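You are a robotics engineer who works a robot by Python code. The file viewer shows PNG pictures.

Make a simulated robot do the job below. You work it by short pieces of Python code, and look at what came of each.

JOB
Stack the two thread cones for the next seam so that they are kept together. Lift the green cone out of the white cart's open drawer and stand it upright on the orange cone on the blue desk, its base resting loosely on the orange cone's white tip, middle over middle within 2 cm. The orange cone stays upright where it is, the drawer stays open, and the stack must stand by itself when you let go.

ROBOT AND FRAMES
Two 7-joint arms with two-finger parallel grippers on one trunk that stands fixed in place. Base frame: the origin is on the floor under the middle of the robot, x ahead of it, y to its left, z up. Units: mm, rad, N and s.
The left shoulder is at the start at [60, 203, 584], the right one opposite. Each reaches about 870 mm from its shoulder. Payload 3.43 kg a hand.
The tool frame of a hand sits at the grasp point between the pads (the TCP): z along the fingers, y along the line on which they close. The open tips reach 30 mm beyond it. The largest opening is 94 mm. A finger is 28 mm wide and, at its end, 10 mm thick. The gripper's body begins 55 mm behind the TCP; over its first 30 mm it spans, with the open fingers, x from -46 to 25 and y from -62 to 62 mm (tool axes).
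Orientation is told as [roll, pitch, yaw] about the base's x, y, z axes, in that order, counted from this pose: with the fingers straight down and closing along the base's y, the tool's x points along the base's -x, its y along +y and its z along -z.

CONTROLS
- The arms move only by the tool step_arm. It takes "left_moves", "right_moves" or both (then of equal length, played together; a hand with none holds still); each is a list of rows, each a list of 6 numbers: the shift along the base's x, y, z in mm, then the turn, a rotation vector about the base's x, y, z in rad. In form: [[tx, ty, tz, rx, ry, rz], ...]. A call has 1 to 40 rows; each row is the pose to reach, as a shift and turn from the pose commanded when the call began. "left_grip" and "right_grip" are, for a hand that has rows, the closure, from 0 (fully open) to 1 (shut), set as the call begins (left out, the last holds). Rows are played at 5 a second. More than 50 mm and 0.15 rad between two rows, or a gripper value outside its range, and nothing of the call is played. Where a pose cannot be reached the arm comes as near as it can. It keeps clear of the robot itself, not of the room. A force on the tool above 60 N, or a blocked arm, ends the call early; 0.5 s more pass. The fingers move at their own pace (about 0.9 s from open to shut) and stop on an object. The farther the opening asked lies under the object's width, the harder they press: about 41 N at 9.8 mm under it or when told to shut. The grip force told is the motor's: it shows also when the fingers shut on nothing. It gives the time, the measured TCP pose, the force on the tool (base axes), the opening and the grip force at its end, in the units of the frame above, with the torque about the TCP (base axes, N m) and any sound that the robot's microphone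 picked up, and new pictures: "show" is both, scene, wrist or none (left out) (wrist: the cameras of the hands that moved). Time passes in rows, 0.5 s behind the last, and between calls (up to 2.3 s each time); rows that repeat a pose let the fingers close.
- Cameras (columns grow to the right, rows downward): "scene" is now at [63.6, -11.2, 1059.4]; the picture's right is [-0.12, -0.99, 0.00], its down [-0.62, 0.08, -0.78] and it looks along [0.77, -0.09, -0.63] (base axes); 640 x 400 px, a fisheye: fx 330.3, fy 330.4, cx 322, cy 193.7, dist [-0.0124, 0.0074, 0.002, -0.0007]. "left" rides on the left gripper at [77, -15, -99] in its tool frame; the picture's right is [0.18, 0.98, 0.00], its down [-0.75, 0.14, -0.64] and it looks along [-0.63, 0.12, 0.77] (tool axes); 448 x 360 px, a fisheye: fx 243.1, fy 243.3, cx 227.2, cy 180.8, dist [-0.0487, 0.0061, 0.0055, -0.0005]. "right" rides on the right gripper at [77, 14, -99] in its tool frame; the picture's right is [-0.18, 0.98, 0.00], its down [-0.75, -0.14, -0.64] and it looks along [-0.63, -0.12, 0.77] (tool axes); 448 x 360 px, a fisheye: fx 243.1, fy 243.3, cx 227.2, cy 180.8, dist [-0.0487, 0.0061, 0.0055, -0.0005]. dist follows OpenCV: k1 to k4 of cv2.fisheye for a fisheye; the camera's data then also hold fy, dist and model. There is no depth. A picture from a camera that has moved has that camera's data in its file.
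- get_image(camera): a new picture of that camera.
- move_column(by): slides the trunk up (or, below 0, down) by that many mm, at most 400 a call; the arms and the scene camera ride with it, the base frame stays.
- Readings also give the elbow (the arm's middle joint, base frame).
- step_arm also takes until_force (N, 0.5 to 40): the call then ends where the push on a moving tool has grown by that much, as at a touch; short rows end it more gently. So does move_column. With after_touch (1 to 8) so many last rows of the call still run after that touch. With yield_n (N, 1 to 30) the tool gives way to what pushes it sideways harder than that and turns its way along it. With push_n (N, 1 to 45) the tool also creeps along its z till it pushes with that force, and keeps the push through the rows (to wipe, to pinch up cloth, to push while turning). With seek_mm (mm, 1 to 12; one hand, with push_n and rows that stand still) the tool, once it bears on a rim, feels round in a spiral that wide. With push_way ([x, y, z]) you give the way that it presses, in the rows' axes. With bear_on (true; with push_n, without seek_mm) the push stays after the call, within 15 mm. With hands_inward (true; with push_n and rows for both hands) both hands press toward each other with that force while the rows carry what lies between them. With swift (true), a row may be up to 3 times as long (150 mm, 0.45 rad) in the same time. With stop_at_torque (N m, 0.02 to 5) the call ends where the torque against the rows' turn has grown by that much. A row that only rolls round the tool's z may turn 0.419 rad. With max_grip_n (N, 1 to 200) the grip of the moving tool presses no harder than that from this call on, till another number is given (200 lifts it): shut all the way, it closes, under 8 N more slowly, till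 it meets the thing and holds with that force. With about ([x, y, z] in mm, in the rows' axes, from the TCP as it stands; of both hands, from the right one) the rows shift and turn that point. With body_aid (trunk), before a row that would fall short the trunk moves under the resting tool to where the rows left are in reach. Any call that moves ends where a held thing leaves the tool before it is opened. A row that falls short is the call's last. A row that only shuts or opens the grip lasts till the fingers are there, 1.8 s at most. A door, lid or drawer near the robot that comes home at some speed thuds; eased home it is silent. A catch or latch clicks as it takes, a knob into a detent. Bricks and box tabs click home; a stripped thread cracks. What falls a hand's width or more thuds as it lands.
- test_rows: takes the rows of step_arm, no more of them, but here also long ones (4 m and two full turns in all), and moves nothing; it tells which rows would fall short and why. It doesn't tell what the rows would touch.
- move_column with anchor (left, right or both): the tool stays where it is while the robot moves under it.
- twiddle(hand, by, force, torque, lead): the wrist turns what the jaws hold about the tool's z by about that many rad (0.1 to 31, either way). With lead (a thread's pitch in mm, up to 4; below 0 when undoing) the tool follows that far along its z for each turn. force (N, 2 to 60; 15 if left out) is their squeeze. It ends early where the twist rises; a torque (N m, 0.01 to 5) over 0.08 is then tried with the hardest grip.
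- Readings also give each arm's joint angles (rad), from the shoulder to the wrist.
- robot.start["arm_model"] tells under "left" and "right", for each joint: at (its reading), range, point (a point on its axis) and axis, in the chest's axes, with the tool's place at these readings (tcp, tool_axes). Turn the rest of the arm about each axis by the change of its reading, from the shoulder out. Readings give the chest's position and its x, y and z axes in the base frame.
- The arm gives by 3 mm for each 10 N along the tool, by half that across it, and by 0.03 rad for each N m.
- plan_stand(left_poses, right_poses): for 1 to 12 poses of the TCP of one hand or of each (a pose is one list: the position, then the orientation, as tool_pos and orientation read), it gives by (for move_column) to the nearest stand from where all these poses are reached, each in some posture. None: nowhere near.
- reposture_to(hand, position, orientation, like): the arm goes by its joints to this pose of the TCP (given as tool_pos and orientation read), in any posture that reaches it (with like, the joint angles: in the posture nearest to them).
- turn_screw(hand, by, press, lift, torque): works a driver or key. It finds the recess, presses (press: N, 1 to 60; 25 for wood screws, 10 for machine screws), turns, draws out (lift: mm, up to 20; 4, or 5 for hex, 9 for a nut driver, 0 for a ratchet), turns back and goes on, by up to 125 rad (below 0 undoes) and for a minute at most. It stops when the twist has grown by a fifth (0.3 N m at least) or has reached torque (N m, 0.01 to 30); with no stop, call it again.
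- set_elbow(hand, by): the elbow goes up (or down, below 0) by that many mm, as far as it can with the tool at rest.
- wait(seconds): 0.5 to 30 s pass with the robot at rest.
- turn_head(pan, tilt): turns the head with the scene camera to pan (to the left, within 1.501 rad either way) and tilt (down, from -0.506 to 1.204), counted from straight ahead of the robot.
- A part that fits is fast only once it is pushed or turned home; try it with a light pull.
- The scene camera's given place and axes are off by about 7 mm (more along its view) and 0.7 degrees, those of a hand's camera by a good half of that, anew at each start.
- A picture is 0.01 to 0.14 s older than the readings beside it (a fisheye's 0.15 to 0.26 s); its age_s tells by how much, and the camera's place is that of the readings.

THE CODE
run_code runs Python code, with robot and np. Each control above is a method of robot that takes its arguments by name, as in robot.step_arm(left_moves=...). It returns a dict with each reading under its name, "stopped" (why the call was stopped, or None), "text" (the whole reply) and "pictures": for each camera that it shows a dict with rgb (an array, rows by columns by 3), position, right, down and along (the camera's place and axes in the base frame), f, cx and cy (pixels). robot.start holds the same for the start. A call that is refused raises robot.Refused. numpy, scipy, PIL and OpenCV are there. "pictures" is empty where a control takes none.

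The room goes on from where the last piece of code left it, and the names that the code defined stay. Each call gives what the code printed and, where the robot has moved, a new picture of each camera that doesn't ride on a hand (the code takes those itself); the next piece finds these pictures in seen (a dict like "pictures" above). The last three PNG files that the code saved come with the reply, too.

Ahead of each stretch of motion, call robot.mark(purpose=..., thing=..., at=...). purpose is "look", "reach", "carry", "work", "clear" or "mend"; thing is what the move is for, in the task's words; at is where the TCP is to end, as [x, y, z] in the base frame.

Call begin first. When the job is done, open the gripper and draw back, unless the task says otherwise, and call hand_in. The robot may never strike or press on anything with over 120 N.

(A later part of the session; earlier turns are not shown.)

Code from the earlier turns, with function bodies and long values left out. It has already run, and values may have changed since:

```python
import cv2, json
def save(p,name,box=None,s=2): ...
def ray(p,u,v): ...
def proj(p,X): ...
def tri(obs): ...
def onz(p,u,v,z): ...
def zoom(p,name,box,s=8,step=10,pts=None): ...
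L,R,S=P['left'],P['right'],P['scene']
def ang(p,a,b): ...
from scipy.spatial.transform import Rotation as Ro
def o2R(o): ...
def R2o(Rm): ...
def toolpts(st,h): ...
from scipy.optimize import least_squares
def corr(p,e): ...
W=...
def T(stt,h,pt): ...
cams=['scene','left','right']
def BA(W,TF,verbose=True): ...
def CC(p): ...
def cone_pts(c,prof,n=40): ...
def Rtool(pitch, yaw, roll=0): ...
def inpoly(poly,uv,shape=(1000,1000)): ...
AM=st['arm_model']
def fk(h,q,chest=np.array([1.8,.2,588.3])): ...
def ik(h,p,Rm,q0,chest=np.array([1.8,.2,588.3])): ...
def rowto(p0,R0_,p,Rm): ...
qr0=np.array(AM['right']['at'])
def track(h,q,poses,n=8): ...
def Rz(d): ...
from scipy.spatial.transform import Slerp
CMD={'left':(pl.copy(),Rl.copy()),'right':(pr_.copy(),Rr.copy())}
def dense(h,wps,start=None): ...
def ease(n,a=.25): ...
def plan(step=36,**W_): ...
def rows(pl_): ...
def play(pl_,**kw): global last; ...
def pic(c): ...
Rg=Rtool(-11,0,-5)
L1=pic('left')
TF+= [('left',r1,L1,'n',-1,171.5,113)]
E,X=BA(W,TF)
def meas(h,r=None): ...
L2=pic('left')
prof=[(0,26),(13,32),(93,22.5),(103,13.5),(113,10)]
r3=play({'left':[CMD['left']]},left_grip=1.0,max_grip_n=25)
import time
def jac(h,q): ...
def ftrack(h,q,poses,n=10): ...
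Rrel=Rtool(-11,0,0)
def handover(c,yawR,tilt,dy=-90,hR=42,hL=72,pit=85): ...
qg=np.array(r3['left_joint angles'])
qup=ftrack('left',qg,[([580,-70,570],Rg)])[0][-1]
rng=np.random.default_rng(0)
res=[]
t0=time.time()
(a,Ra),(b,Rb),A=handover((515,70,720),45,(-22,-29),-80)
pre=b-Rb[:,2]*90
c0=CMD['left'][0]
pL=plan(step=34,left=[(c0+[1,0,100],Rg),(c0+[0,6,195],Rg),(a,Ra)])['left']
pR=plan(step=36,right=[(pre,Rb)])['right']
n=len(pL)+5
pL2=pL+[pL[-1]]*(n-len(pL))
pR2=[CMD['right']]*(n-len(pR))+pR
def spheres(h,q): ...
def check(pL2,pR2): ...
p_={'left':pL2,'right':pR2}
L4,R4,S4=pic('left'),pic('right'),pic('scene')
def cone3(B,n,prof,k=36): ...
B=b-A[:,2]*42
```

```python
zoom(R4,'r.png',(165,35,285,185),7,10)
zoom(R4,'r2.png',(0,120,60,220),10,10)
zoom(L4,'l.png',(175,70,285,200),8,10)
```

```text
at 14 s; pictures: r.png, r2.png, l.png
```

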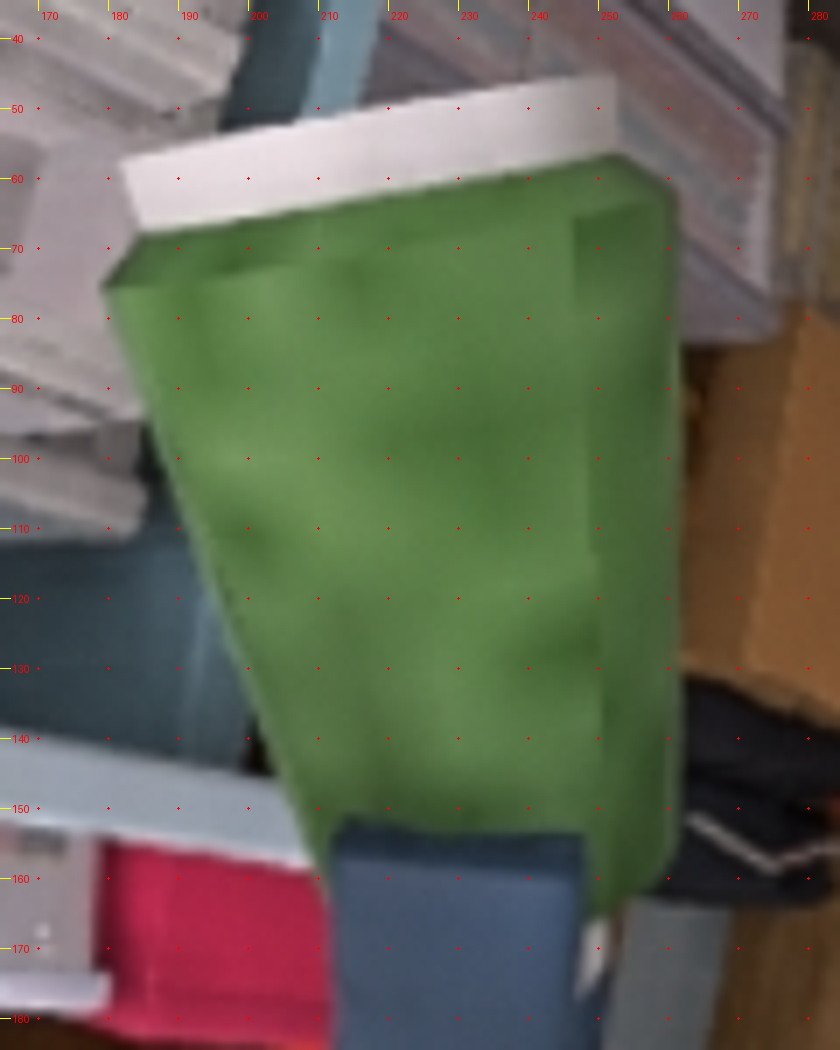

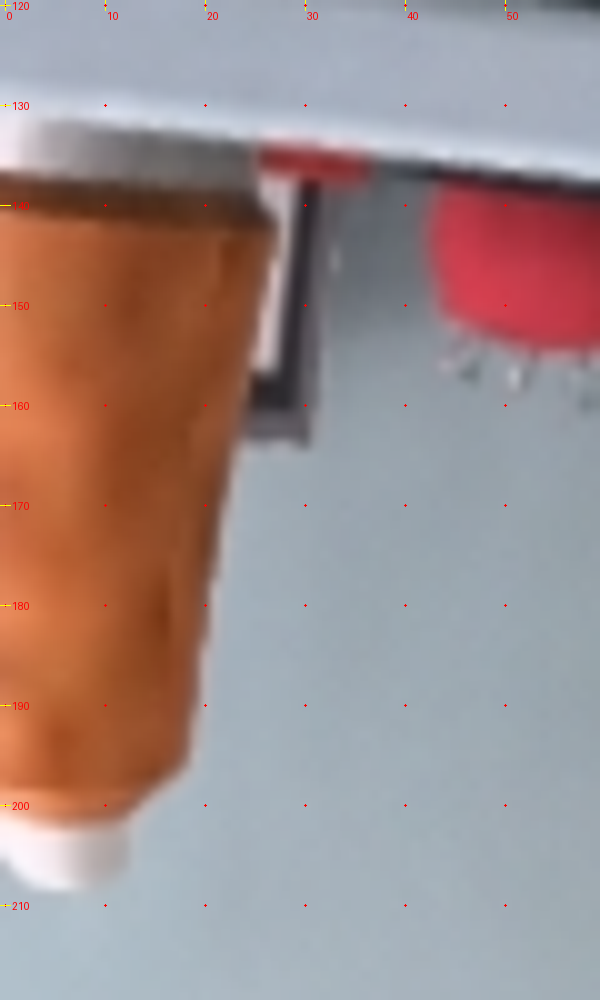

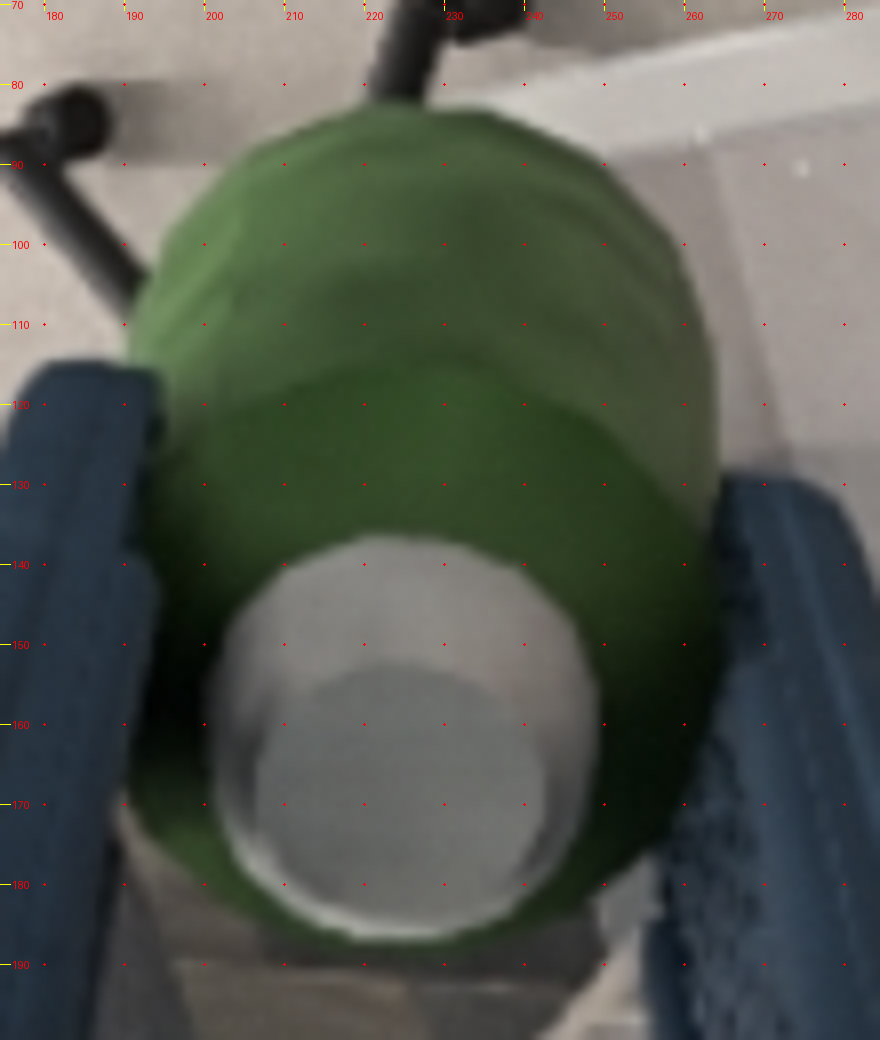

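```python
def frame(n):
    n=np.array(n,float)/np.linalg.norm(n);u=np.cross(n,[1,0,0]);u/=np.linalg.norm(u);return u,np.cross(n,u),n
TT=np.linspace(0,2*np.pi,73)[:,None]
def cres(p,B,n,pf,kind,i,uvs):
    u,v,n=frame(n);uvs=np.array(uvs,float);out=[]
    if kind=='ring':
        h,r=pf[i];q=proj(p,B+h*n+r*(np.cos(TT)*u+np.sin(TT)*v));a_,d=q[:-1],np.diff(q,axis=0)
        for w in uvs:
            t=np.clip(((w-a_)*d).sum(1)/((d*d).sum(1)+1e-12),0,1);e=w-a_-t[:,None]*d;k=(e*e).sum(1).argmin();out+=list(e[k])
    elif kind=='mid':
        out+=list(proj(p,B+pf[i][0]*n)-uvs[0])
    elif kind=='corner':
        h,r=pf[i];c=B+h*n;d=p['position']-c;d=d-n*(d@n);D=np.linalg.norm(d);d/=D;s=np.cross(n,d);k=r/D
        q=proj(p,np.array([c+r*(k*d+sg*np.sqrt(1-k*k)*s) for sg in(-1,1)]))
        for w in uvs: e=w-q;out+=list(e[(e*e).sum(1).argmin()])
    elif kind=='side':
        (h0,r0),(h1,r1_)=pf[i],pf[i+1];m=(r1_-r0)/(h1-h0)
        for w in uvs:
            o,d=ray(p,*w);o=o-B;oh,dh=o@n,d@n;op=o-oh*n;dp=d-dh*n;L_=np.linalg.norm(dp)
            t0=-(op@dp)/L_**2;d0=np.linalg.norm(op+t0*dp);k=np.clip(m*dh/L_,-.99,.99)
            out.append((d0*np.sqrt(1-k*k)-(r0+m*(oh+t0*dh-h0)))*p['f']/t0)
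    return out
CO=[ # (cone instance, picture, kind, ring, pixels)
('g4',R4,'corner',0,[(181.7,57.3),(252.3,45)]),('g4',R4,'corner',1,[(184.7,68),(253,56.5)]),('g4',R4,'corner',2,[(179.3,75.7),(261.3,62.5)]),
('g4',R4,'corner',3,[(261.3,158)]),('g4',R4,'side',2,[(189,101),(196,120),(204,142),(208,153),(261.8,90),(262,120),(261.8,145)]),
('g4',L4,'ring',2,[(191,109),(197,97),(208,87),(226,82),(243,86),(255,95),(262,108)]),
('g4',L4,'ring',3,[(203,121),(228,114),(249,122),(260,133),(193,174),(205,183.5),(245,184),(255,177)]),
('g4',L4,'ring',4,[(200.5,156),(206,144),(223,136),(239,140.5),(248,152)]),
('g4',L4,'ring',5,[(206.5,167),(212,156.5),(224,152),(237,157),(242.7,169),(236,181),(224,185),(211,180)]),
('g4',S4,'side',2,[(150+380/6-.5,90+565/6-.5),(150+460/6-.5,90+657/6-.5),(150+545/6-.5,90+472/6-.5),(150+630/6-.5,90+540/6-.5)]),
('o',R4,'corner',2,[(27.3,142.5)]),('o',R4,'corner',3,[(18.3,195.5)]),('o',R4,'corner',4,[(12.7,201)]),('o',R4,'mid',5,[(5.5,207.5)]),('o',R4,'corner',1,[(25.2,138.5)]),
('o',S,'corner',2,[(302,87),(330.3,86.7)]),('o',S,'corner',3,[(305.5,53),(326.3,52.5)]),('o',S,'mid',5,[(315.8,44.3)]),('o',S,'ring',0,[(316.5,96.7)]),
('o',L,'corner',2,[(38.5,253),(63,266.5)]),('o',L,'corner',3,[(29,289.5),(48,299.5)]),('o',L,'mid',5,[(35,302.8)]),
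('g0',L1,'ring',2,[(210,98),(216,84),(233,76.3),(250,83),(257.2,99)]),('g0',L1,'ring',3,[(211,114),(217,125),(232,131.7),(246,126),(253.5,113)]),('g0',L1,'mid',5,[(232,116)]),
('g0',L2,'ring',2,[(120+432/4-.5,60+94/4-.5),(120+310/4-.5,60+165/4-.5),(120+560/4-.5,60+165/4-.5),(120+582/4-.5,60+215/4-.5)]),
('g0',L2,'ring',3,[(120+256/4-.5,60+365/4-.5),(120+572/4-.5,60+380/4-.5),(120+405/4-.5,60+517/4-.5)]),('g0',L2,'mid',5,[(120+403/4-.5,60+436/4-.5)]),
('g0',S,'ring',2,[(306.6,294),(329.5,293),(318,304.8)]),('g0',L,'ring',3,[(110.5,88),(117,94.5)]),('g0',R,'ring',3,[(294.4,93),(286,101.3)]),
]
CI={'o':(np.array([775,-99,768.]),np.array([0,0,1.]),True),'g0':(np.array([575.5,-73.5,262.]),np.array([0,0,1.]),True),'g4':(B-6*A[:,2],A[:,2],False)}
for k in('otip','osh','otb','gb','gtip'): W.pop(k,None)
W['c1'].append((L4,120+460/4-.5,60+36/4-.5)); W['c2'].append((L4,183.3,85))
SH0=np.array([27,9,26,15,32,93,22,103,13,113,9.5])
def BA2(verbose=True):
    keys=list(W);ck=list(CI)
    pics=[]
    for p in [o[0] for k in keys for o in W[k]]+[o[1] for o in CO]:
        if not any(p is q for q in pics): pics.append(p)
    pid={id(p):i for i,p in enumerate(pics)}
    sc=np.array([1,1,1,.001,.001,.001])
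    x0=np.concatenate([np.concatenate([E[c]/sc for c in cams]),[24,21.8,39.7,-63.7,14,-13,29.5],SH0]+[np.r_[CI[k][0],0,0] for k in ck]+[tri([(CC(p),u,v) for p,u,v in W[k]])[0] for k in keys]+[np.zeros(6*len(pics))])
    i1=36;i2=i1+5*len(ck);i3=i2+3*len(keys)
    def unpack(x):
        s=x[25:36];pf=[(0,s[0])]+[(s[1+2*i],s[2+2*i]) for i in range(5)]
        cones={}
        for j,k in enumerate(ck):
            y=x[i1+5*j:i1+5*j+5];u,v,n=frame(CI[k][1]);n=n+.01*(y[3]*u+y[4]*v);cones[k]=(y[:3],n/np.linalg.norm(n))
        return {c:x[6*i:6*i+6]*sc for i,c in enumerate(cams)},pf,cones
    def res(x,lab=False):
        E_,pf,cones=unpack(x)
        Cp=[corr(p,E_[p['name']]+x[i3+6*i:i3+6*i+6]*sc) for i,p in enumerate(pics)]
        C0={}
        sx,a_,b_,sz,nx,fx,tz=x[18:25];r=[];out=[]
        for h,s_,p,k,sg,u,v in TF:
            w=s_[h+'_grip_width']/2
            pt={'a':[sx,sg*a_,sz],'b':[sx,sg*b_,sz],'n':[nx,sg*w,tz],'f':[fx,sg*w,tz]}[k]
            if p['name']==h:
                if id(p) not in C0: C0[id(p)]=corr(p,E_[h])
                c=C0[id(p)]
            else: c=Cp[pid[id(p)]]
            r+=list((proj(c,T(s_,h,pt))-[u,v])/(1.0 if k in'ab' else 1.5))
        for i,k in enumerate(keys):
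            for p,u,v in W[k]:
                e=proj(Cp[pid[id(p)]],x[i2+3*i:i2+3*i+3])-[u,v]; r+=list(e/.7); out.append((k,p['name'],e.round(1)))
        for k,p,kind,i,uvs in CO:
            e=np.array(cres(Cp[pid[id(p)]],*cones[k],pf,kind,i,uvs)); r+=list(e/.7); out.append((k,p['name'],kind,i,e.round(1)))
        r=np.array(r); r=np.sign(r)*np.sqrt(8*(np.sqrt(1+r**2/4)-1))
        pr=np.concatenate([x[0:6]/[4,4,6,7,7,7],x[6:12]/[2.5,2.5,3.5,4.5,4.5,4.5],x[12:18]/[2.5,2.5,3.5,4.5,4.5,4.5],[(tz-30)/1.5,(nx+fx)/2],x[i3:]/np.tile([.8,.8,.8,1.5,1.5,1.5],len(pics))]+[x[i1+5*j+3:i1+5*j+5]/(.1 if CI[k][2] else 20) for j,k in enumerate(ck)])
        if lab: return out
        return np.concatenate([r,pr])
    def J(x):
        f=res(x);return np.array([(res(x+1e-3*e)-f)/1e-3 for e in np.eye(len(x))]).T
    s=least_squares(res,x0,jac=J,max_nfev=8)
    E_,pf,cones=unpack(s.x);sd=np.sqrt(np.diag(np.linalg.pinv(s.jac.T@s.jac)))
    print('cost',s.cost,len(s.fun))
    for c in cams: print(c,(E_[c]/sc).round(1))
    print(np.round(pf,1).tolist())
    for j,k in enumerate(ck): print(k,cones[k][0].round(1),cones[k][1].round(3),sd[i1+5*j:i1+5*j+5].round(1))
    for o in res(s.x,True):
        if np.abs(o[-1]).max()>1.5: print(o)
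    return E_,pf,cones
t0=time.time();E,pf,cones=BA2();print(time.time()-t0)
print('planned',B.round(1),A[:,2].round(3))
```

```text
cost 34.38297799274038 401
scene [ 5.3  1.   8.9 -8.3  8.7  7.2]
left [ 0.9  1.4  1.  -1.2  4.8 -1.7]
right [-2.2 -1.1  3.5  0.5  0.5 -2. ]
[[0.0, 27.6], [9.3, 27.0], [14.6, 32.1], [97.5, 22.3], [105.2, 12.8], [116.6, 8.7]]
o [777.8 -99.1 766.9] [ 0. -0.  1.] [2.2 1.  1.2 0.1 0.1]
g0 [575.9 -74.1 256.6] [0. 0. 1.] [1.  0.7 1.6 0.1 0.1]
g4 [512.9  42.8 677.8] [0.029 0.545 0.838] [0.8 0.7 1.  0.4 0.4]
('o', 'left', 'corner', 2, array([-0.1, -0. , -0.6, -2. ]))
6.598997354507446
planned [512.8  45.5 685.9] [0.053 0.583 0.811]
at 14 s; pictures: none, as the robot has not moved
```

```python
Bg,ng=cones['g4']
f_=A[:,0]-ng*(A[:,0]@ng);f_/=np.linalg.norm(f_)
A2=np.stack([f_,np.cross(ng,f_),ng],1)
Rb2=A2@Rtool(85,0)
b2=Bg+50*ng-7*Rb2[:,2]
pm,Rm=meas('right')
print(b2.round(1),'cmd-meas',(CMD['right'][0]-pm).round(1),Ro.from_matrix(CMD['right'][1]@Rm.T).as_rotvec().round(3))
# tracking offsets: use about half of the present one (part of it is lag that goes away)
off=(CMD['right'][0]-pm)*.5
p_=plan(step=22,right=[(b2+off,Rb2)])
print(robot.test_rows(**rows(p_))['text'])
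robot.mark(purpose='reach',thing='green cone',at=[float(x) for x in b2.round()])
r5=play(p_)
L5,R5,S5=pic('left'),pic('right'),pic('scene')
pm,Rm=meas('right'); print('cone in right tool',(Rm.T@(Bg+50*ng-pm)).round(1),(Rm.T@ng).round(3))
zoom(R5,'r.png',(0,0,448,300),3,1000,proj(CC(R5),cone3(Bg,ng,pf)))
save(L5,'l.png')
```

```text
[510.1  65.8 723.3] cmd-meas [ 3.5 -0.2  0.7] [ 0.003 -0.001 -0.003]
every row is in reach
None
clock: 15.3
left_tool_pos: [521.0, 102.5, 768.6]
left_orientation: [-0.563, -0.076, -0.543]
left_wrist_force: [-0.2, -0.1, -2.1]
left_ft_torque: [0.04, -0.03, 0.02]
left_grip_width: 41.0
left_gripper_force: 21.2
left_joint angles: [-0.021, 0.552, 0.412, 0.981, 0.033, 1.785, -0.127]
left_elbow: [271.5, 282.6, 850.7]
right_tool_pos: [510.1, 66.7, 723.4]
right_orientation: [-0.56, -0.917, 1.434]
right_wrist_force: [-0.3, 0.1, -0.3]
right_ft_torque: [0.0, -0.01, 0.02]
right_grip_width: 94.1
right_gripper_force: 0.0
right_joint angles: [-0.513, 0.22, 0.103, 1.962, -0.382, 0.159, -0.332]
right_elbow: [153.9, -260.8, 912.3]
right joints allow a turn about the tool's z of: [4.712, -3.316]
trunk travel left (down, up): [-139.0, 111.0]
chest position: [2.1, 0.4, 588.5]
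chest axes: [[1.0, -0.0001, -0.0026], [0.0001, 1.0, -0.0004], [0.0026, 0.0004, 1.0]]
head pan, tilt: [-0.122, 0.675]
cone in right tool [ 0.6 -0.4  6.5] [-0.996 -0.002 -0.09 ]
at 15 s; pictures: scene, r.png, l.png
```

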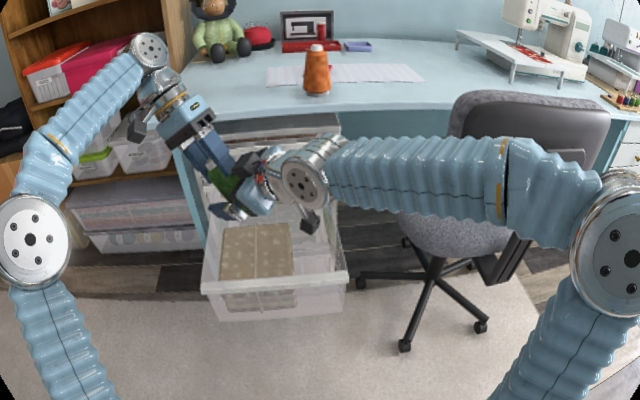

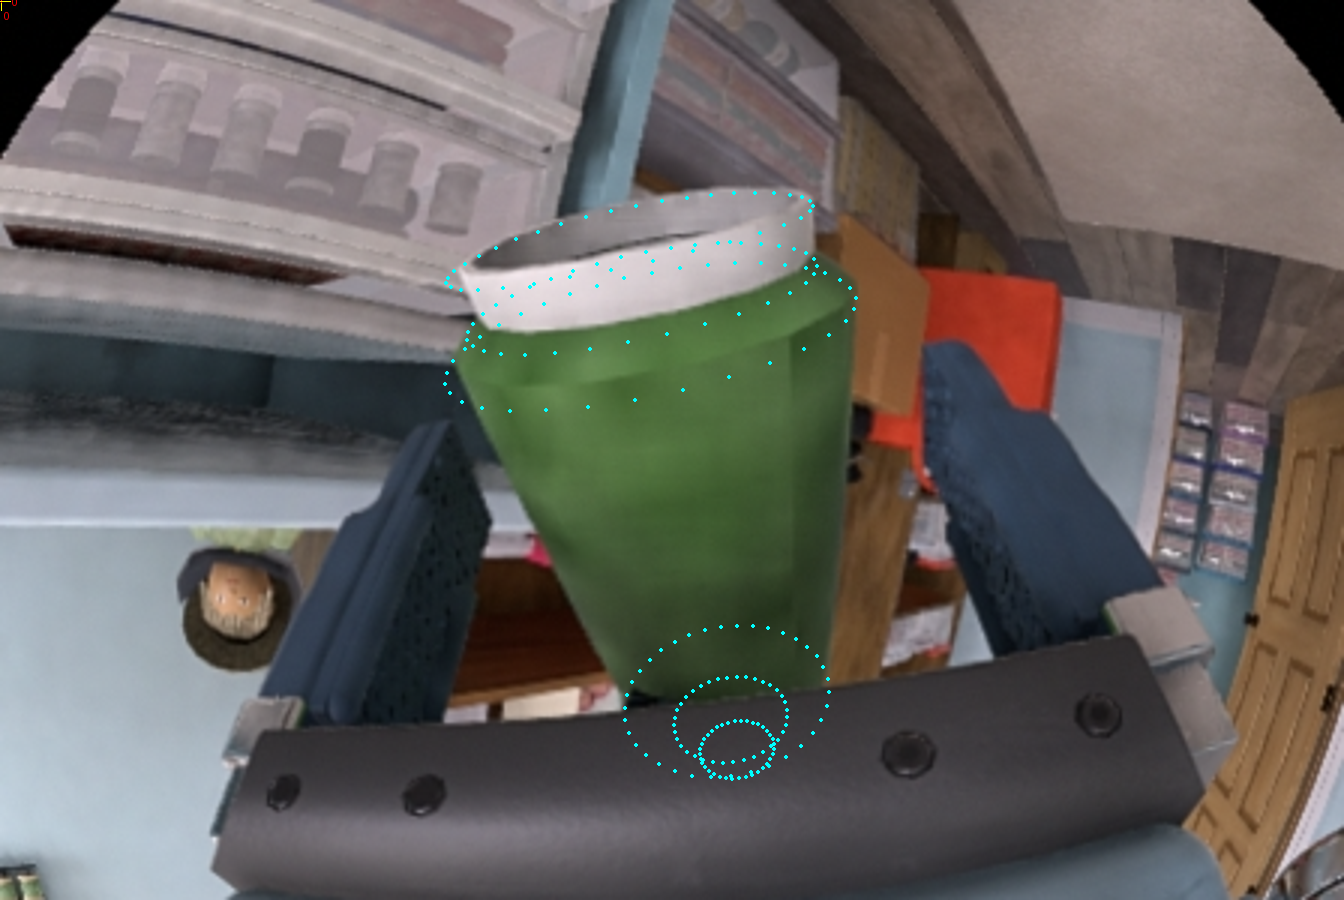

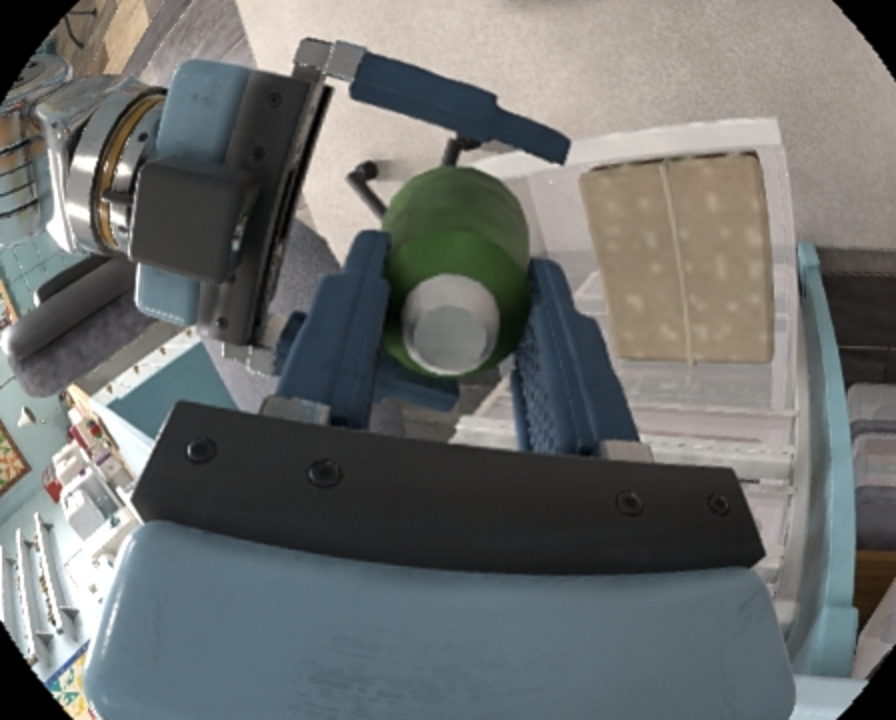

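```python
r6=play({'right':[CMD['right']]},right_grip=1.0,max_grip_n=25)
L6,R6=pic('left'),pic('right')
save(R6,'r.png');save(L6,'l.png')
```

```text
None
clock: 17.1
left_tool_pos: [520.8, 102.5, 768.8]
left_orientation: [-0.564, -0.075, -0.544]
left_wrist_force: [-1.9, 0.1, -0.2]
left_mean force: [-0.05, 0.06, -0.9]
left_ft_torque: [0.07, 0.06, 0.0]
left_grip_width: 41.0
left_gripper_force: 21.4
left_joint angles: [-0.021, 0.553, 0.412, 0.979, 0.033, 1.789, -0.127]
left_elbow: [271.5, 282.6, 850.7]
right_tool_pos: [510.6, 66.2, 723.7]
right_orientation: [-0.552, -0.921, 1.428]
right_wrist_force: [0.6, -0.9, -0.3]
right_mean force: [0.22, 0.17, -0.01]
right_ft_torque: [-0.03, -0.02, 0.01]
right_grip_width: 54.1
right_gripper_force: 22.0
right_joint angles: [-0.494, 0.22, 0.12, 1.958, -0.367, 0.161, -0.344]
right_elbow: [154.4, -261.6, 911.3]
right joints allow a turn about the tool's z of: [4.712, -3.316]
trunk travel left (down, up): [-139.0, 111.0]
chest position: [2.1, 0.4, 588.5]
chest axes: [[1.0, 0.0, -0.0025], [0.0, 1.0, -0.0003], [0.0025, 0.0003, 1.0]]
head pan, tilt: [-0.122, 0.675]
at 17 s; pictures: scene, r.png, l.png
```

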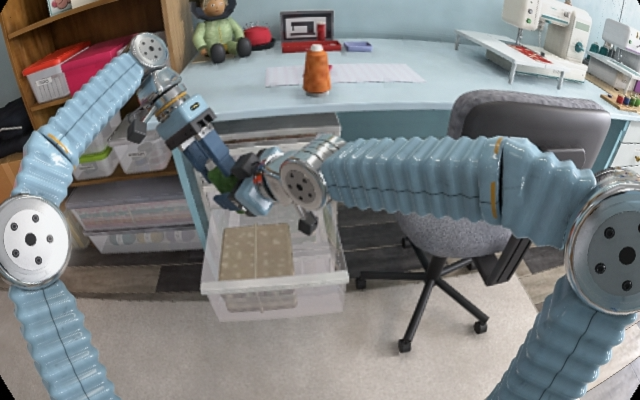

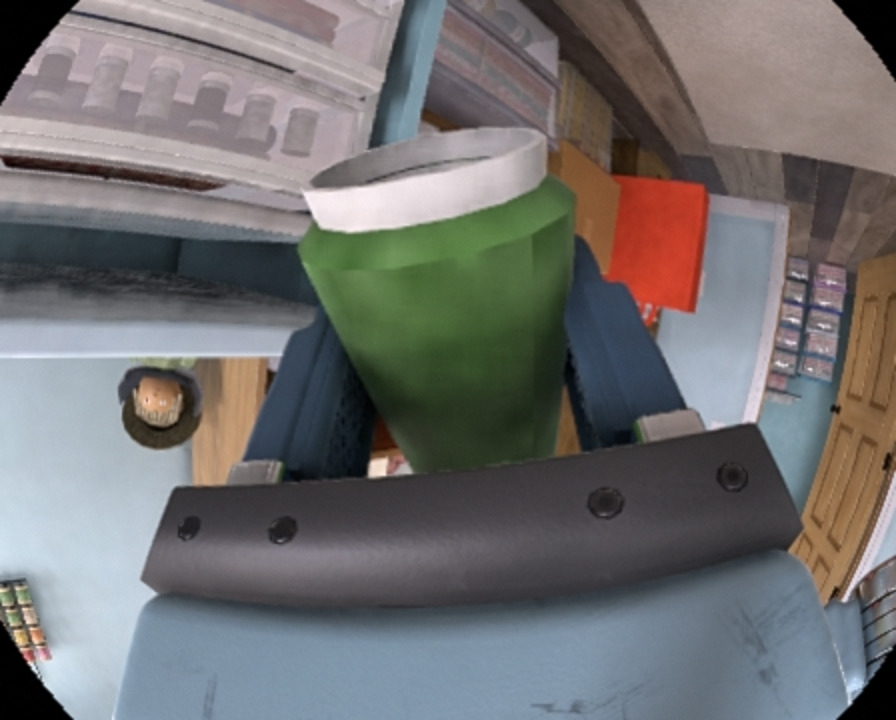

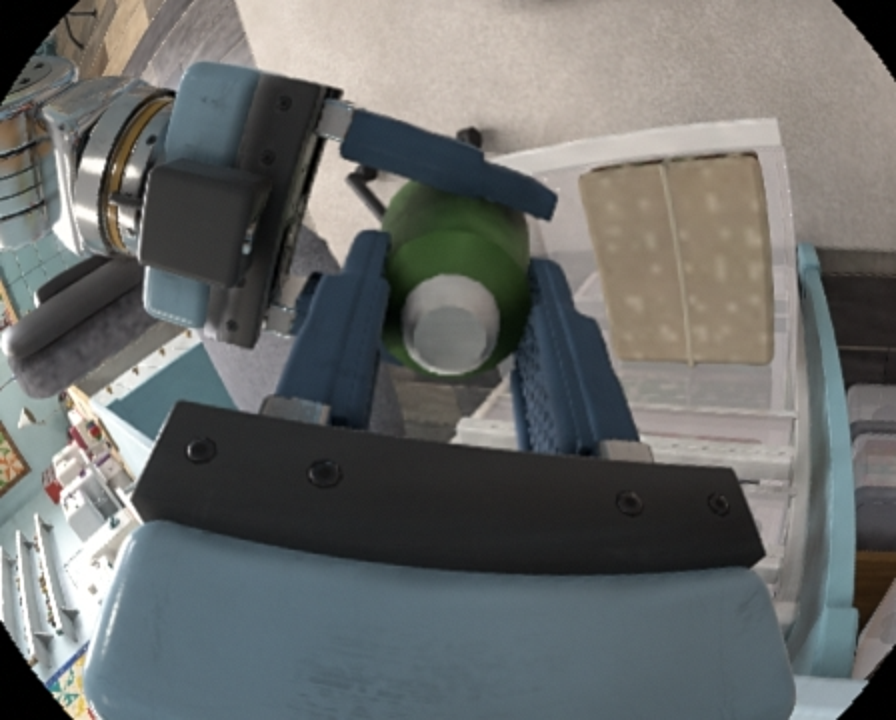

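```python
park=np.array([440,200,835.])
pL=[CMD['left']]*2+plan(step=32,left=[(park,CMD['left'][1])])['left']
print(robot.test_rows(**rows({'left':pL}))['text'])
robot.mark(purpose='clear',thing='green cone',at=[440,200,835])
r7=play({'left':pL},left_grip=1-70/94)
L7,R7,S7=pic('left'),pic('right'),pic('scene')
zoom(R7,'r.png',(135,50,305,245),6,10)
save(L7,'l.png')
zoom(S7,'s.png',(190,130,280,220),10,10,proj(CC(S7),cone3(Bg,ng,pf)))
```

```text
every row is in reach
None
clock: 20.0
left_tool_pos: [437.4, 201.5, 835.9]
left_orientation: [-0.563, -0.084, -0.543]
left_wrist_force: [0.2, -1.0, -0.3]
left_ft_torque: [0.02, -0.02, -0.02]
left_grip_width: 70.3
left_gripper_force: 0.0
left_joint angles: [0.157, 0.271, 0.4, 1.089, 0.126, 1.97, -0.251]
left_elbow: [185.4, 320.5, 886.1]
right_tool_pos: [510.6, 66.7, 723.0]
right_orientation: [-0.552, -0.921, 1.428]
right_wrist_force: [0.3, 0.7, 0.5]
right_ft_torque: [0.02, 0.03, 0.01]
right_grip_width: 54.1
right_gripper_force: 21.7
right_joint angles: [-0.494, 0.222, 0.12, 1.96, -0.367, 0.159, -0.346]
right_elbow: [154.4, -261.6, 911.3]
left joints allow a turn about the tool's z of: [3.142, -3.316]
trunk travel left (down, up): [-139.0, 111.0]
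chest position: [1.9, 0.6, 588.5]
chest axes: [[1.0, 0.0, -0.0022], [0.0, 1.0, -0.0006], [0.0022, 0.0006, 1.0]]
head pan, tilt: [-0.122, 0.675]
at 20 s; pictures: scene, r.png, l.png, s.png
```

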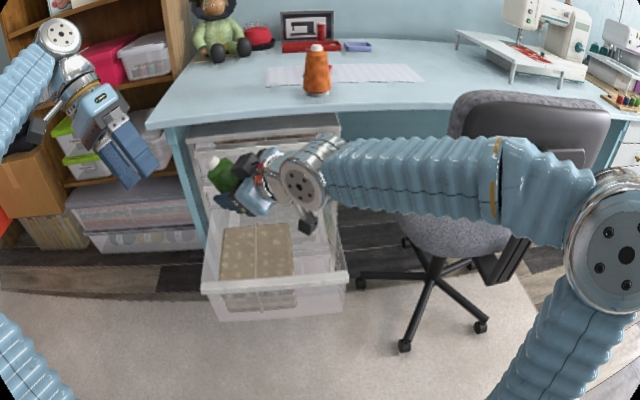

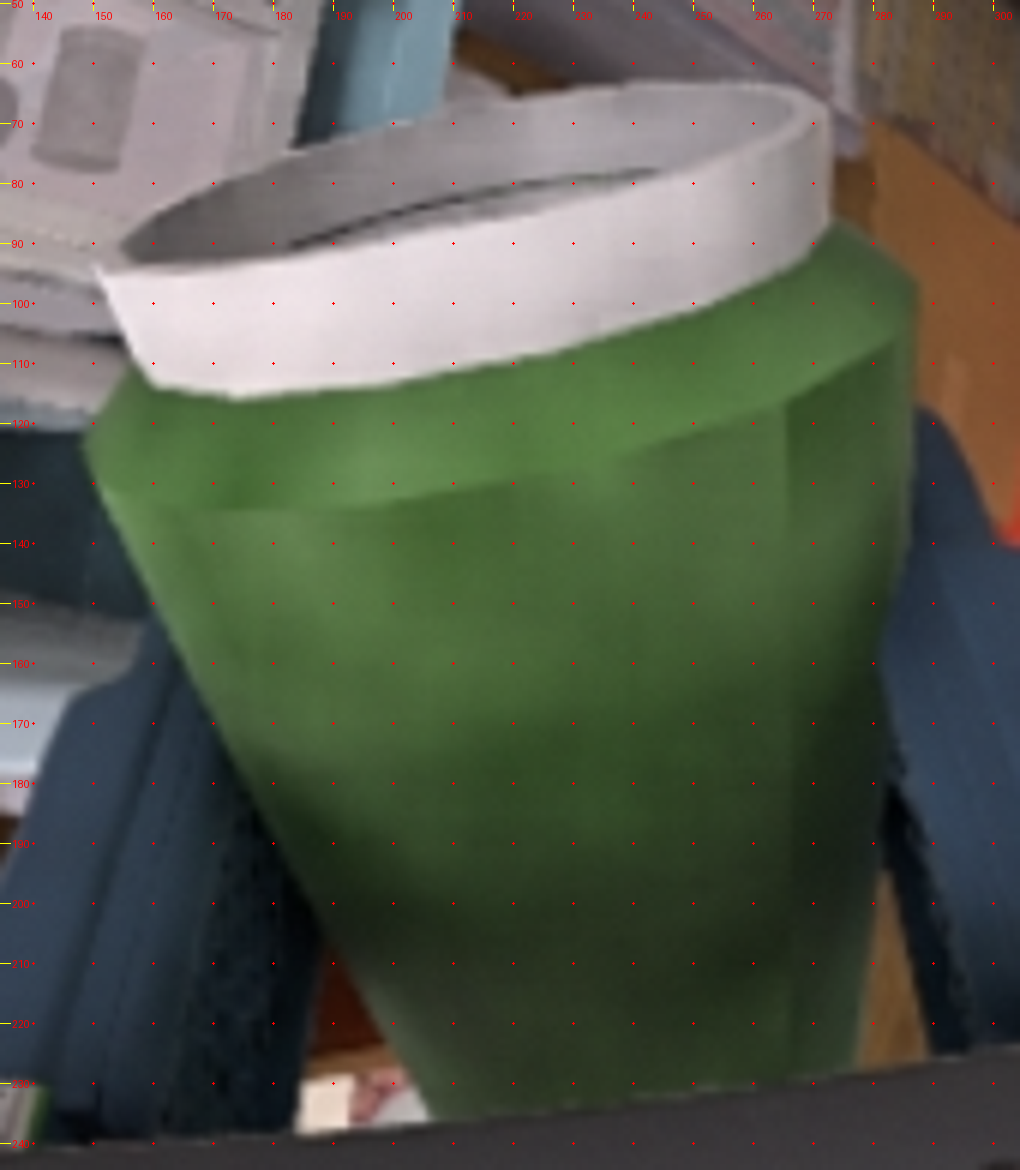

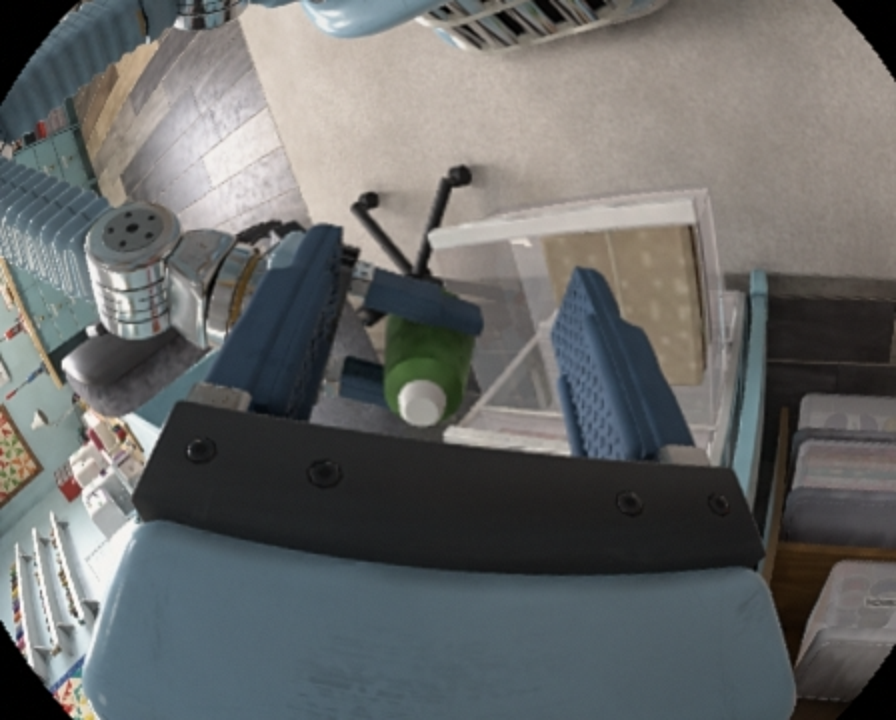

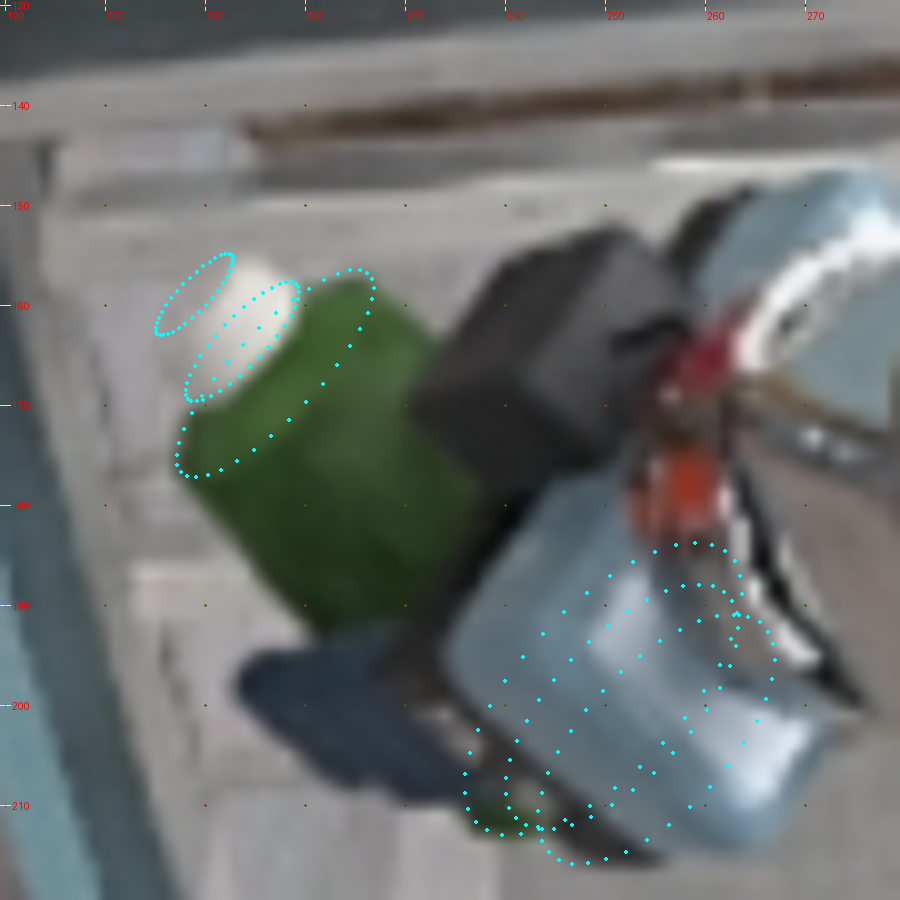

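```python
zoom(L7,'l.png',(170,125,255,225),10,10,proj(CC(L7),cone3(Bg,ng,pf)))
GR=[('ring',0,[(150.3,93.5),(162,83),(183,74),(210,66.5),(240,62.7),(264,63.5),(272.5,68),(260,76),(235,83),(205,90),(175,94.7)]),
('ring',1,[(160,113.7),(175,116),(200,113.3),(225,108.5),(250,101),(268,93),(273.3,86.5)]),
('ring',2,[(148.3,123),(153,131.5),(170,134.5),(200,132.7),(235,126),(265,116.5),(284,105.5),(287.5,98)]),
('side',2,[(157,143),(168,165),(187.5,202),(197,219),(205,234),(287,112),(281,197),(277.5,226)])]
CO+=[('g7',R7,*g_) for g_ in GR]+[('g7',S7,'corner',3,[(207.3,176),(225.7,157)]),('g7',S7,'side',2,[(220,192),(232,162.5)])]
CI['g7']=(Bg,ng,False)
E,pf,cones=BA2()
pm,Rm=meas('right',r7);B7,n7=cones['g7'];print((Rm.T@(B7-pm)).round(1),(Rm.T@n7).round(3))
```

```text
cost 40.301254959731175 481
scene [ 5.6  1.4  9.2 -8.8  9.   6.8]
left [ 0.9  1.2  1.4 -0.9  4.7 -1.7]
right [-2.1 -1.3  3.9  0.7  0.2 -1.9]
[[0.0, 27.4], [8.4, 26.7], [13.7, 32.1], [96.8, 22.3], [104.5, 12.8], [115.9, 8.7]]
o [777.6 -99.  767.2] [ 0. -0.  1.] [2.2 1.  1.2 0.1 0.1]
g0 [575.9 -74.1 256.9] [0. 0. 1.] [1.  0.7 1.5 0.1 0.1]
g4 [512.9  43.  678.2] [0.029 0.546 0.838] [0.8 0.7 1.  0.4 0.4]
g7 [512.   43.  677.2] [0.045 0.551 0.833] [1.  0.9 1.1 0.4 0.5]
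('o', 'left', 'corner', 2, array([-0.2,  0. , -0.7, -1.9]))
[50.5  0.8 10.3] [-0.997 -0.005 -0.073]
at 20 s; pictures: l.png
```

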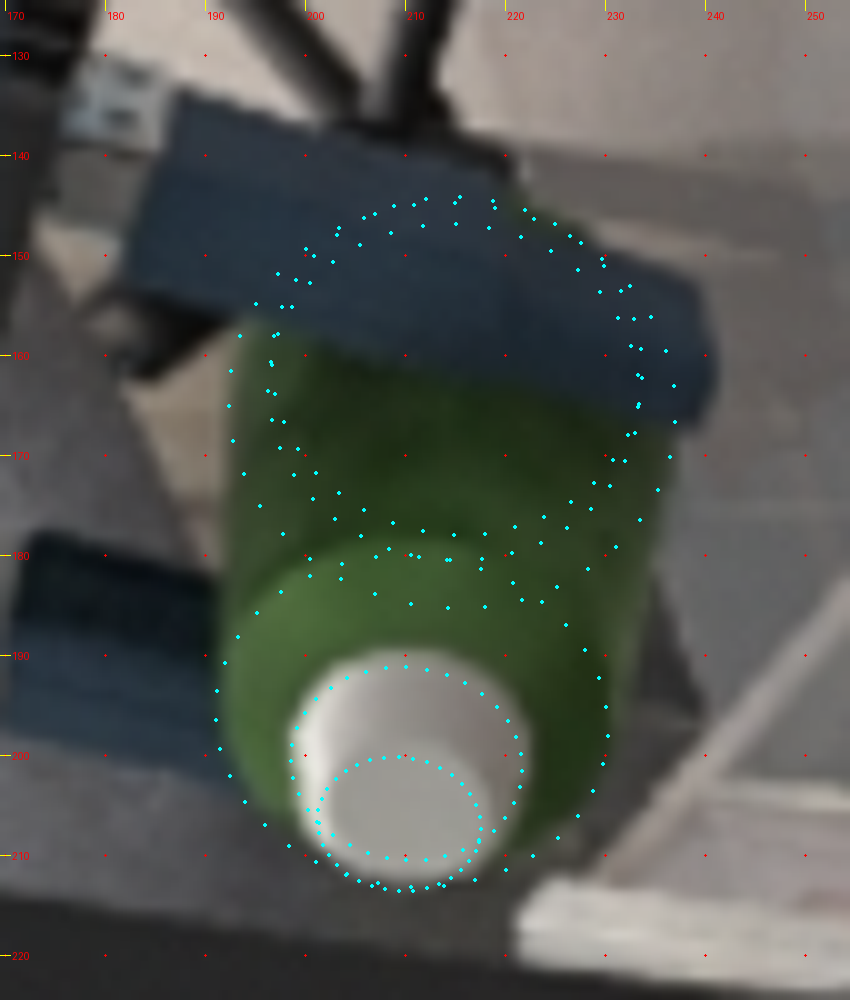

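```python
Bt=Rm.T@(B7-pm);nt=Rm.T@n7
def place_pose(Bw,yaw=12,Bt_=None,nt_=None):
    Bt_=Bt if Bt_ is None else Bt_; nt_=nt if nt_ is None else nt_
    R_=Rtool(85,yaw);n=R_@nt_;ax=np.cross(n,[0,0,1]);R_=Ro.from_rotvec(ax/np.linalg.norm(ax)*np.arcsin(np.linalg.norm(ax))).as_matrix()@R_
    return np.array(Bw)-R_@Bt_,R_
Bo=cones['o'][0];top=Bo+[0,0,pf[5][0]]
ph,Rh=place_pose(top+[0,0,16]);print(top,ph)
sl=Slerp([0,1],Ro.from_matrix([CMD['right'][1],Rh]))
p_=plan(step=32,right=[([555,25,850],sl(.4).as_matrix()),([665,-55,945],sl(.8).as_matrix()),(ph+[1.5,0,0],Rh)])
q=np.array(r7['right_joint angles'])
for p,R_ in p_['right']:
    q=ftrack('right',q,[(p,R_)],1)[0][-1]
    print(p.round(),(p+R_@Bt).round(),q.round(2),fk('right',q)[2][3].round())
print(robot.test_rows(**rows(p_))['text'])
```

```text
[777.64116244 -98.97771925 883.02931986] [ 771.35739842 -100.82621195  950.18896544]
[512.  65. 727.] [514.  42. 681.] [-0.48  0.22  0.14  1.94 -0.36  0.17 -0.36] [ 155. -263.  911.]
[514.  63. 737.] [515.  40. 691.] [-0.51  0.21  0.11  1.93 -0.37  0.18 -0.32] [ 151. -264.  912.]
[517.  59. 754.] [519.  37. 707.] [-0.55  0.19  0.06  1.91 -0.39  0.19 -0.27] [ 145. -264.  914.]
[524.  53. 777.] [525.  33. 730.] [-0.61  0.17  0.    1.88 -0.44  0.2  -0.19] [ 138. -265.  915.]
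[533.  44. 805.] [534.  26. 757.] [-0.68  0.16 -0.07  1.83 -0.5   0.21 -0.08] [ 133. -264.  916.]
[545.  33. 832.] [546.  18. 783.] [-0.74  0.16 -0.14  1.77 -0.57  0.23  0.04] [ 130. -263.  917.]
[560.  21. 858.] [561.   8. 808.] [-0.78  0.17 -0.2   1.71 -0.63  0.24  0.14] [ 130. -261.  917.]
[576.   7. 881.] [578.  -4. 831.] [-0.77  0.18 -0.22  1.63 -0.62  0.25  0.16] [ 135. -258.  917.]
[594.  -7. 902.] [596. -16. 852.] [-0.75  0.2  -0.22  1.55 -0.59  0.27  0.15] [ 142. -254.  916.]
[615. -23. 921.] [617. -30. 870.] [-0.71  0.24 -0.21  1.46 -0.55  0.28  0.14] [ 153. -249.  914.]
[638. -38. 936.] [641. -44. 885.] [-0.67  0.28 -0.22  1.37 -0.52  0.28  0.14] [ 166. -243.  911.]
[664. -54. 945.] [668. -58. 894.] [-0.64  0.33 -0.24  1.28 -0.5   0.27  0.16] [ 182. -234.  906.]
[692. -69. 947.] [696. -70. 896.] [-0.57  0.4  -0.22  1.18 -0.46  0.26  0.15] [ 204. -227.  897.]
[720. -81. 949.] [725. -81. 898.] [-0.51  0.48 -0.19  1.06 -0.42  0.27  0.13] [ 228. -221.  886.]
[743. -90. 950.] [749. -89. 899.] [-0.46  0.55 -0.16  0.94 -0.4   0.29  0.11] [ 250. -214.  873.]
[760. -96. 950.] [766. -95. 899.] [-0.43  0.61 -0.14  0.84 -0.38  0.31  0.1 ] [ 267. -209.  861.]
[ 770. -100.  950.] [776. -98. 899.] [-0.41  0.65 -0.13  0.78 -0.37  0.33  0.09] [ 278. -206.  852.]
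[ 773. -101.  950.] [779. -99. 899.] [-0.4   0.66 -0.12  0.75 -0.36  0.34  0.09] [ 282. -205.  849.]
every row is in reach
at 20 s; pictures: scene
```

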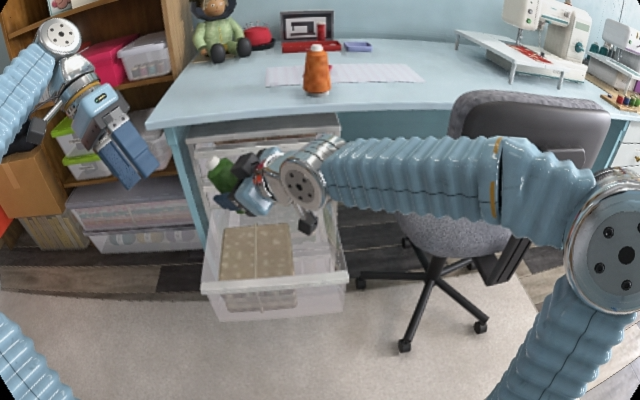

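```python
p_=plan(step=30,right=[([555,25,852],sl(.4).as_matrix()),([665,-55,951],sl(.82).as_matrix()),(ph+[1.5,0,3],Rh)])
print(robot.test_rows(**rows(p_))['text'])
robot.mark(purpose='carry',thing='green cone',at=[771,-101,953])
r8=play(p_)
L8,R8,S8=pic('left'),pic('right'),pic('scene')
pm,Rm=meas('right')
zoom(R8,'r.png',(100,0,330,240),4,10,proj(CC(R8),np.r_[cone3(Bo,[0,0,1],pf[3:]),cone3(pm+Rm@Bt,Rm@nt,pf[:3])]))
zoom(S8,'s.png',(250,0,420,120),6,10)
save(L8,'l.png')
print(pm+Rm@Bt,Rm@nt)
```

```text
every row is in reach
None
clock: 24.3
left_tool_pos: [437.6, 201.1, 836.0]
left_orientation: [-0.563, -0.084, -0.543]
left_wrist_force: [-0.3, 0.8, -0.3]
left_ft_torque: [0.02, -0.01, 0.01]
left_grip_width: 70.3
left_gripper_force: 0.1
left_joint angles: [0.157, 0.269, 0.4, 1.091, 0.126, 1.969, -0.251]
left_elbow: [182.9, 318.1, 886.3]
right_tool_pos: [772.4, -100.4, 952.8]
right_orientation: [-0.109, -1.499, 0.323]
right_wrist_force: [0.5, -0.3, 0.1]
right_ft_torque: [0.0, -0.03, 0.01]
right_grip_width: 54.1
right_gripper_force: 21.5
right_joint angles: [-0.391, 0.644, -0.099, 0.775, -0.4, 0.325, 0.105]
right_elbow: [279.8, -209.6, 851.4]
right joints allow a turn about the tool's z of: [3.665, -3.491]
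trunk travel left (down, up): [-139.0, 111.0]
chest position: [2.2, 0.5, 588.5]
chest axes: [[1.0, 0.0, -0.0028], [0.0, 1.0, -0.0005], [0.0028, 0.0005, 1.0]]
head pan, tilt: [-0.122, 0.675]
[778.80222543 -98.63814156 901.6519862 ] [-0.00249383  0.00229345  0.99999426]
at 24 s; pictures: scene, r.png, s.png, l.png
```

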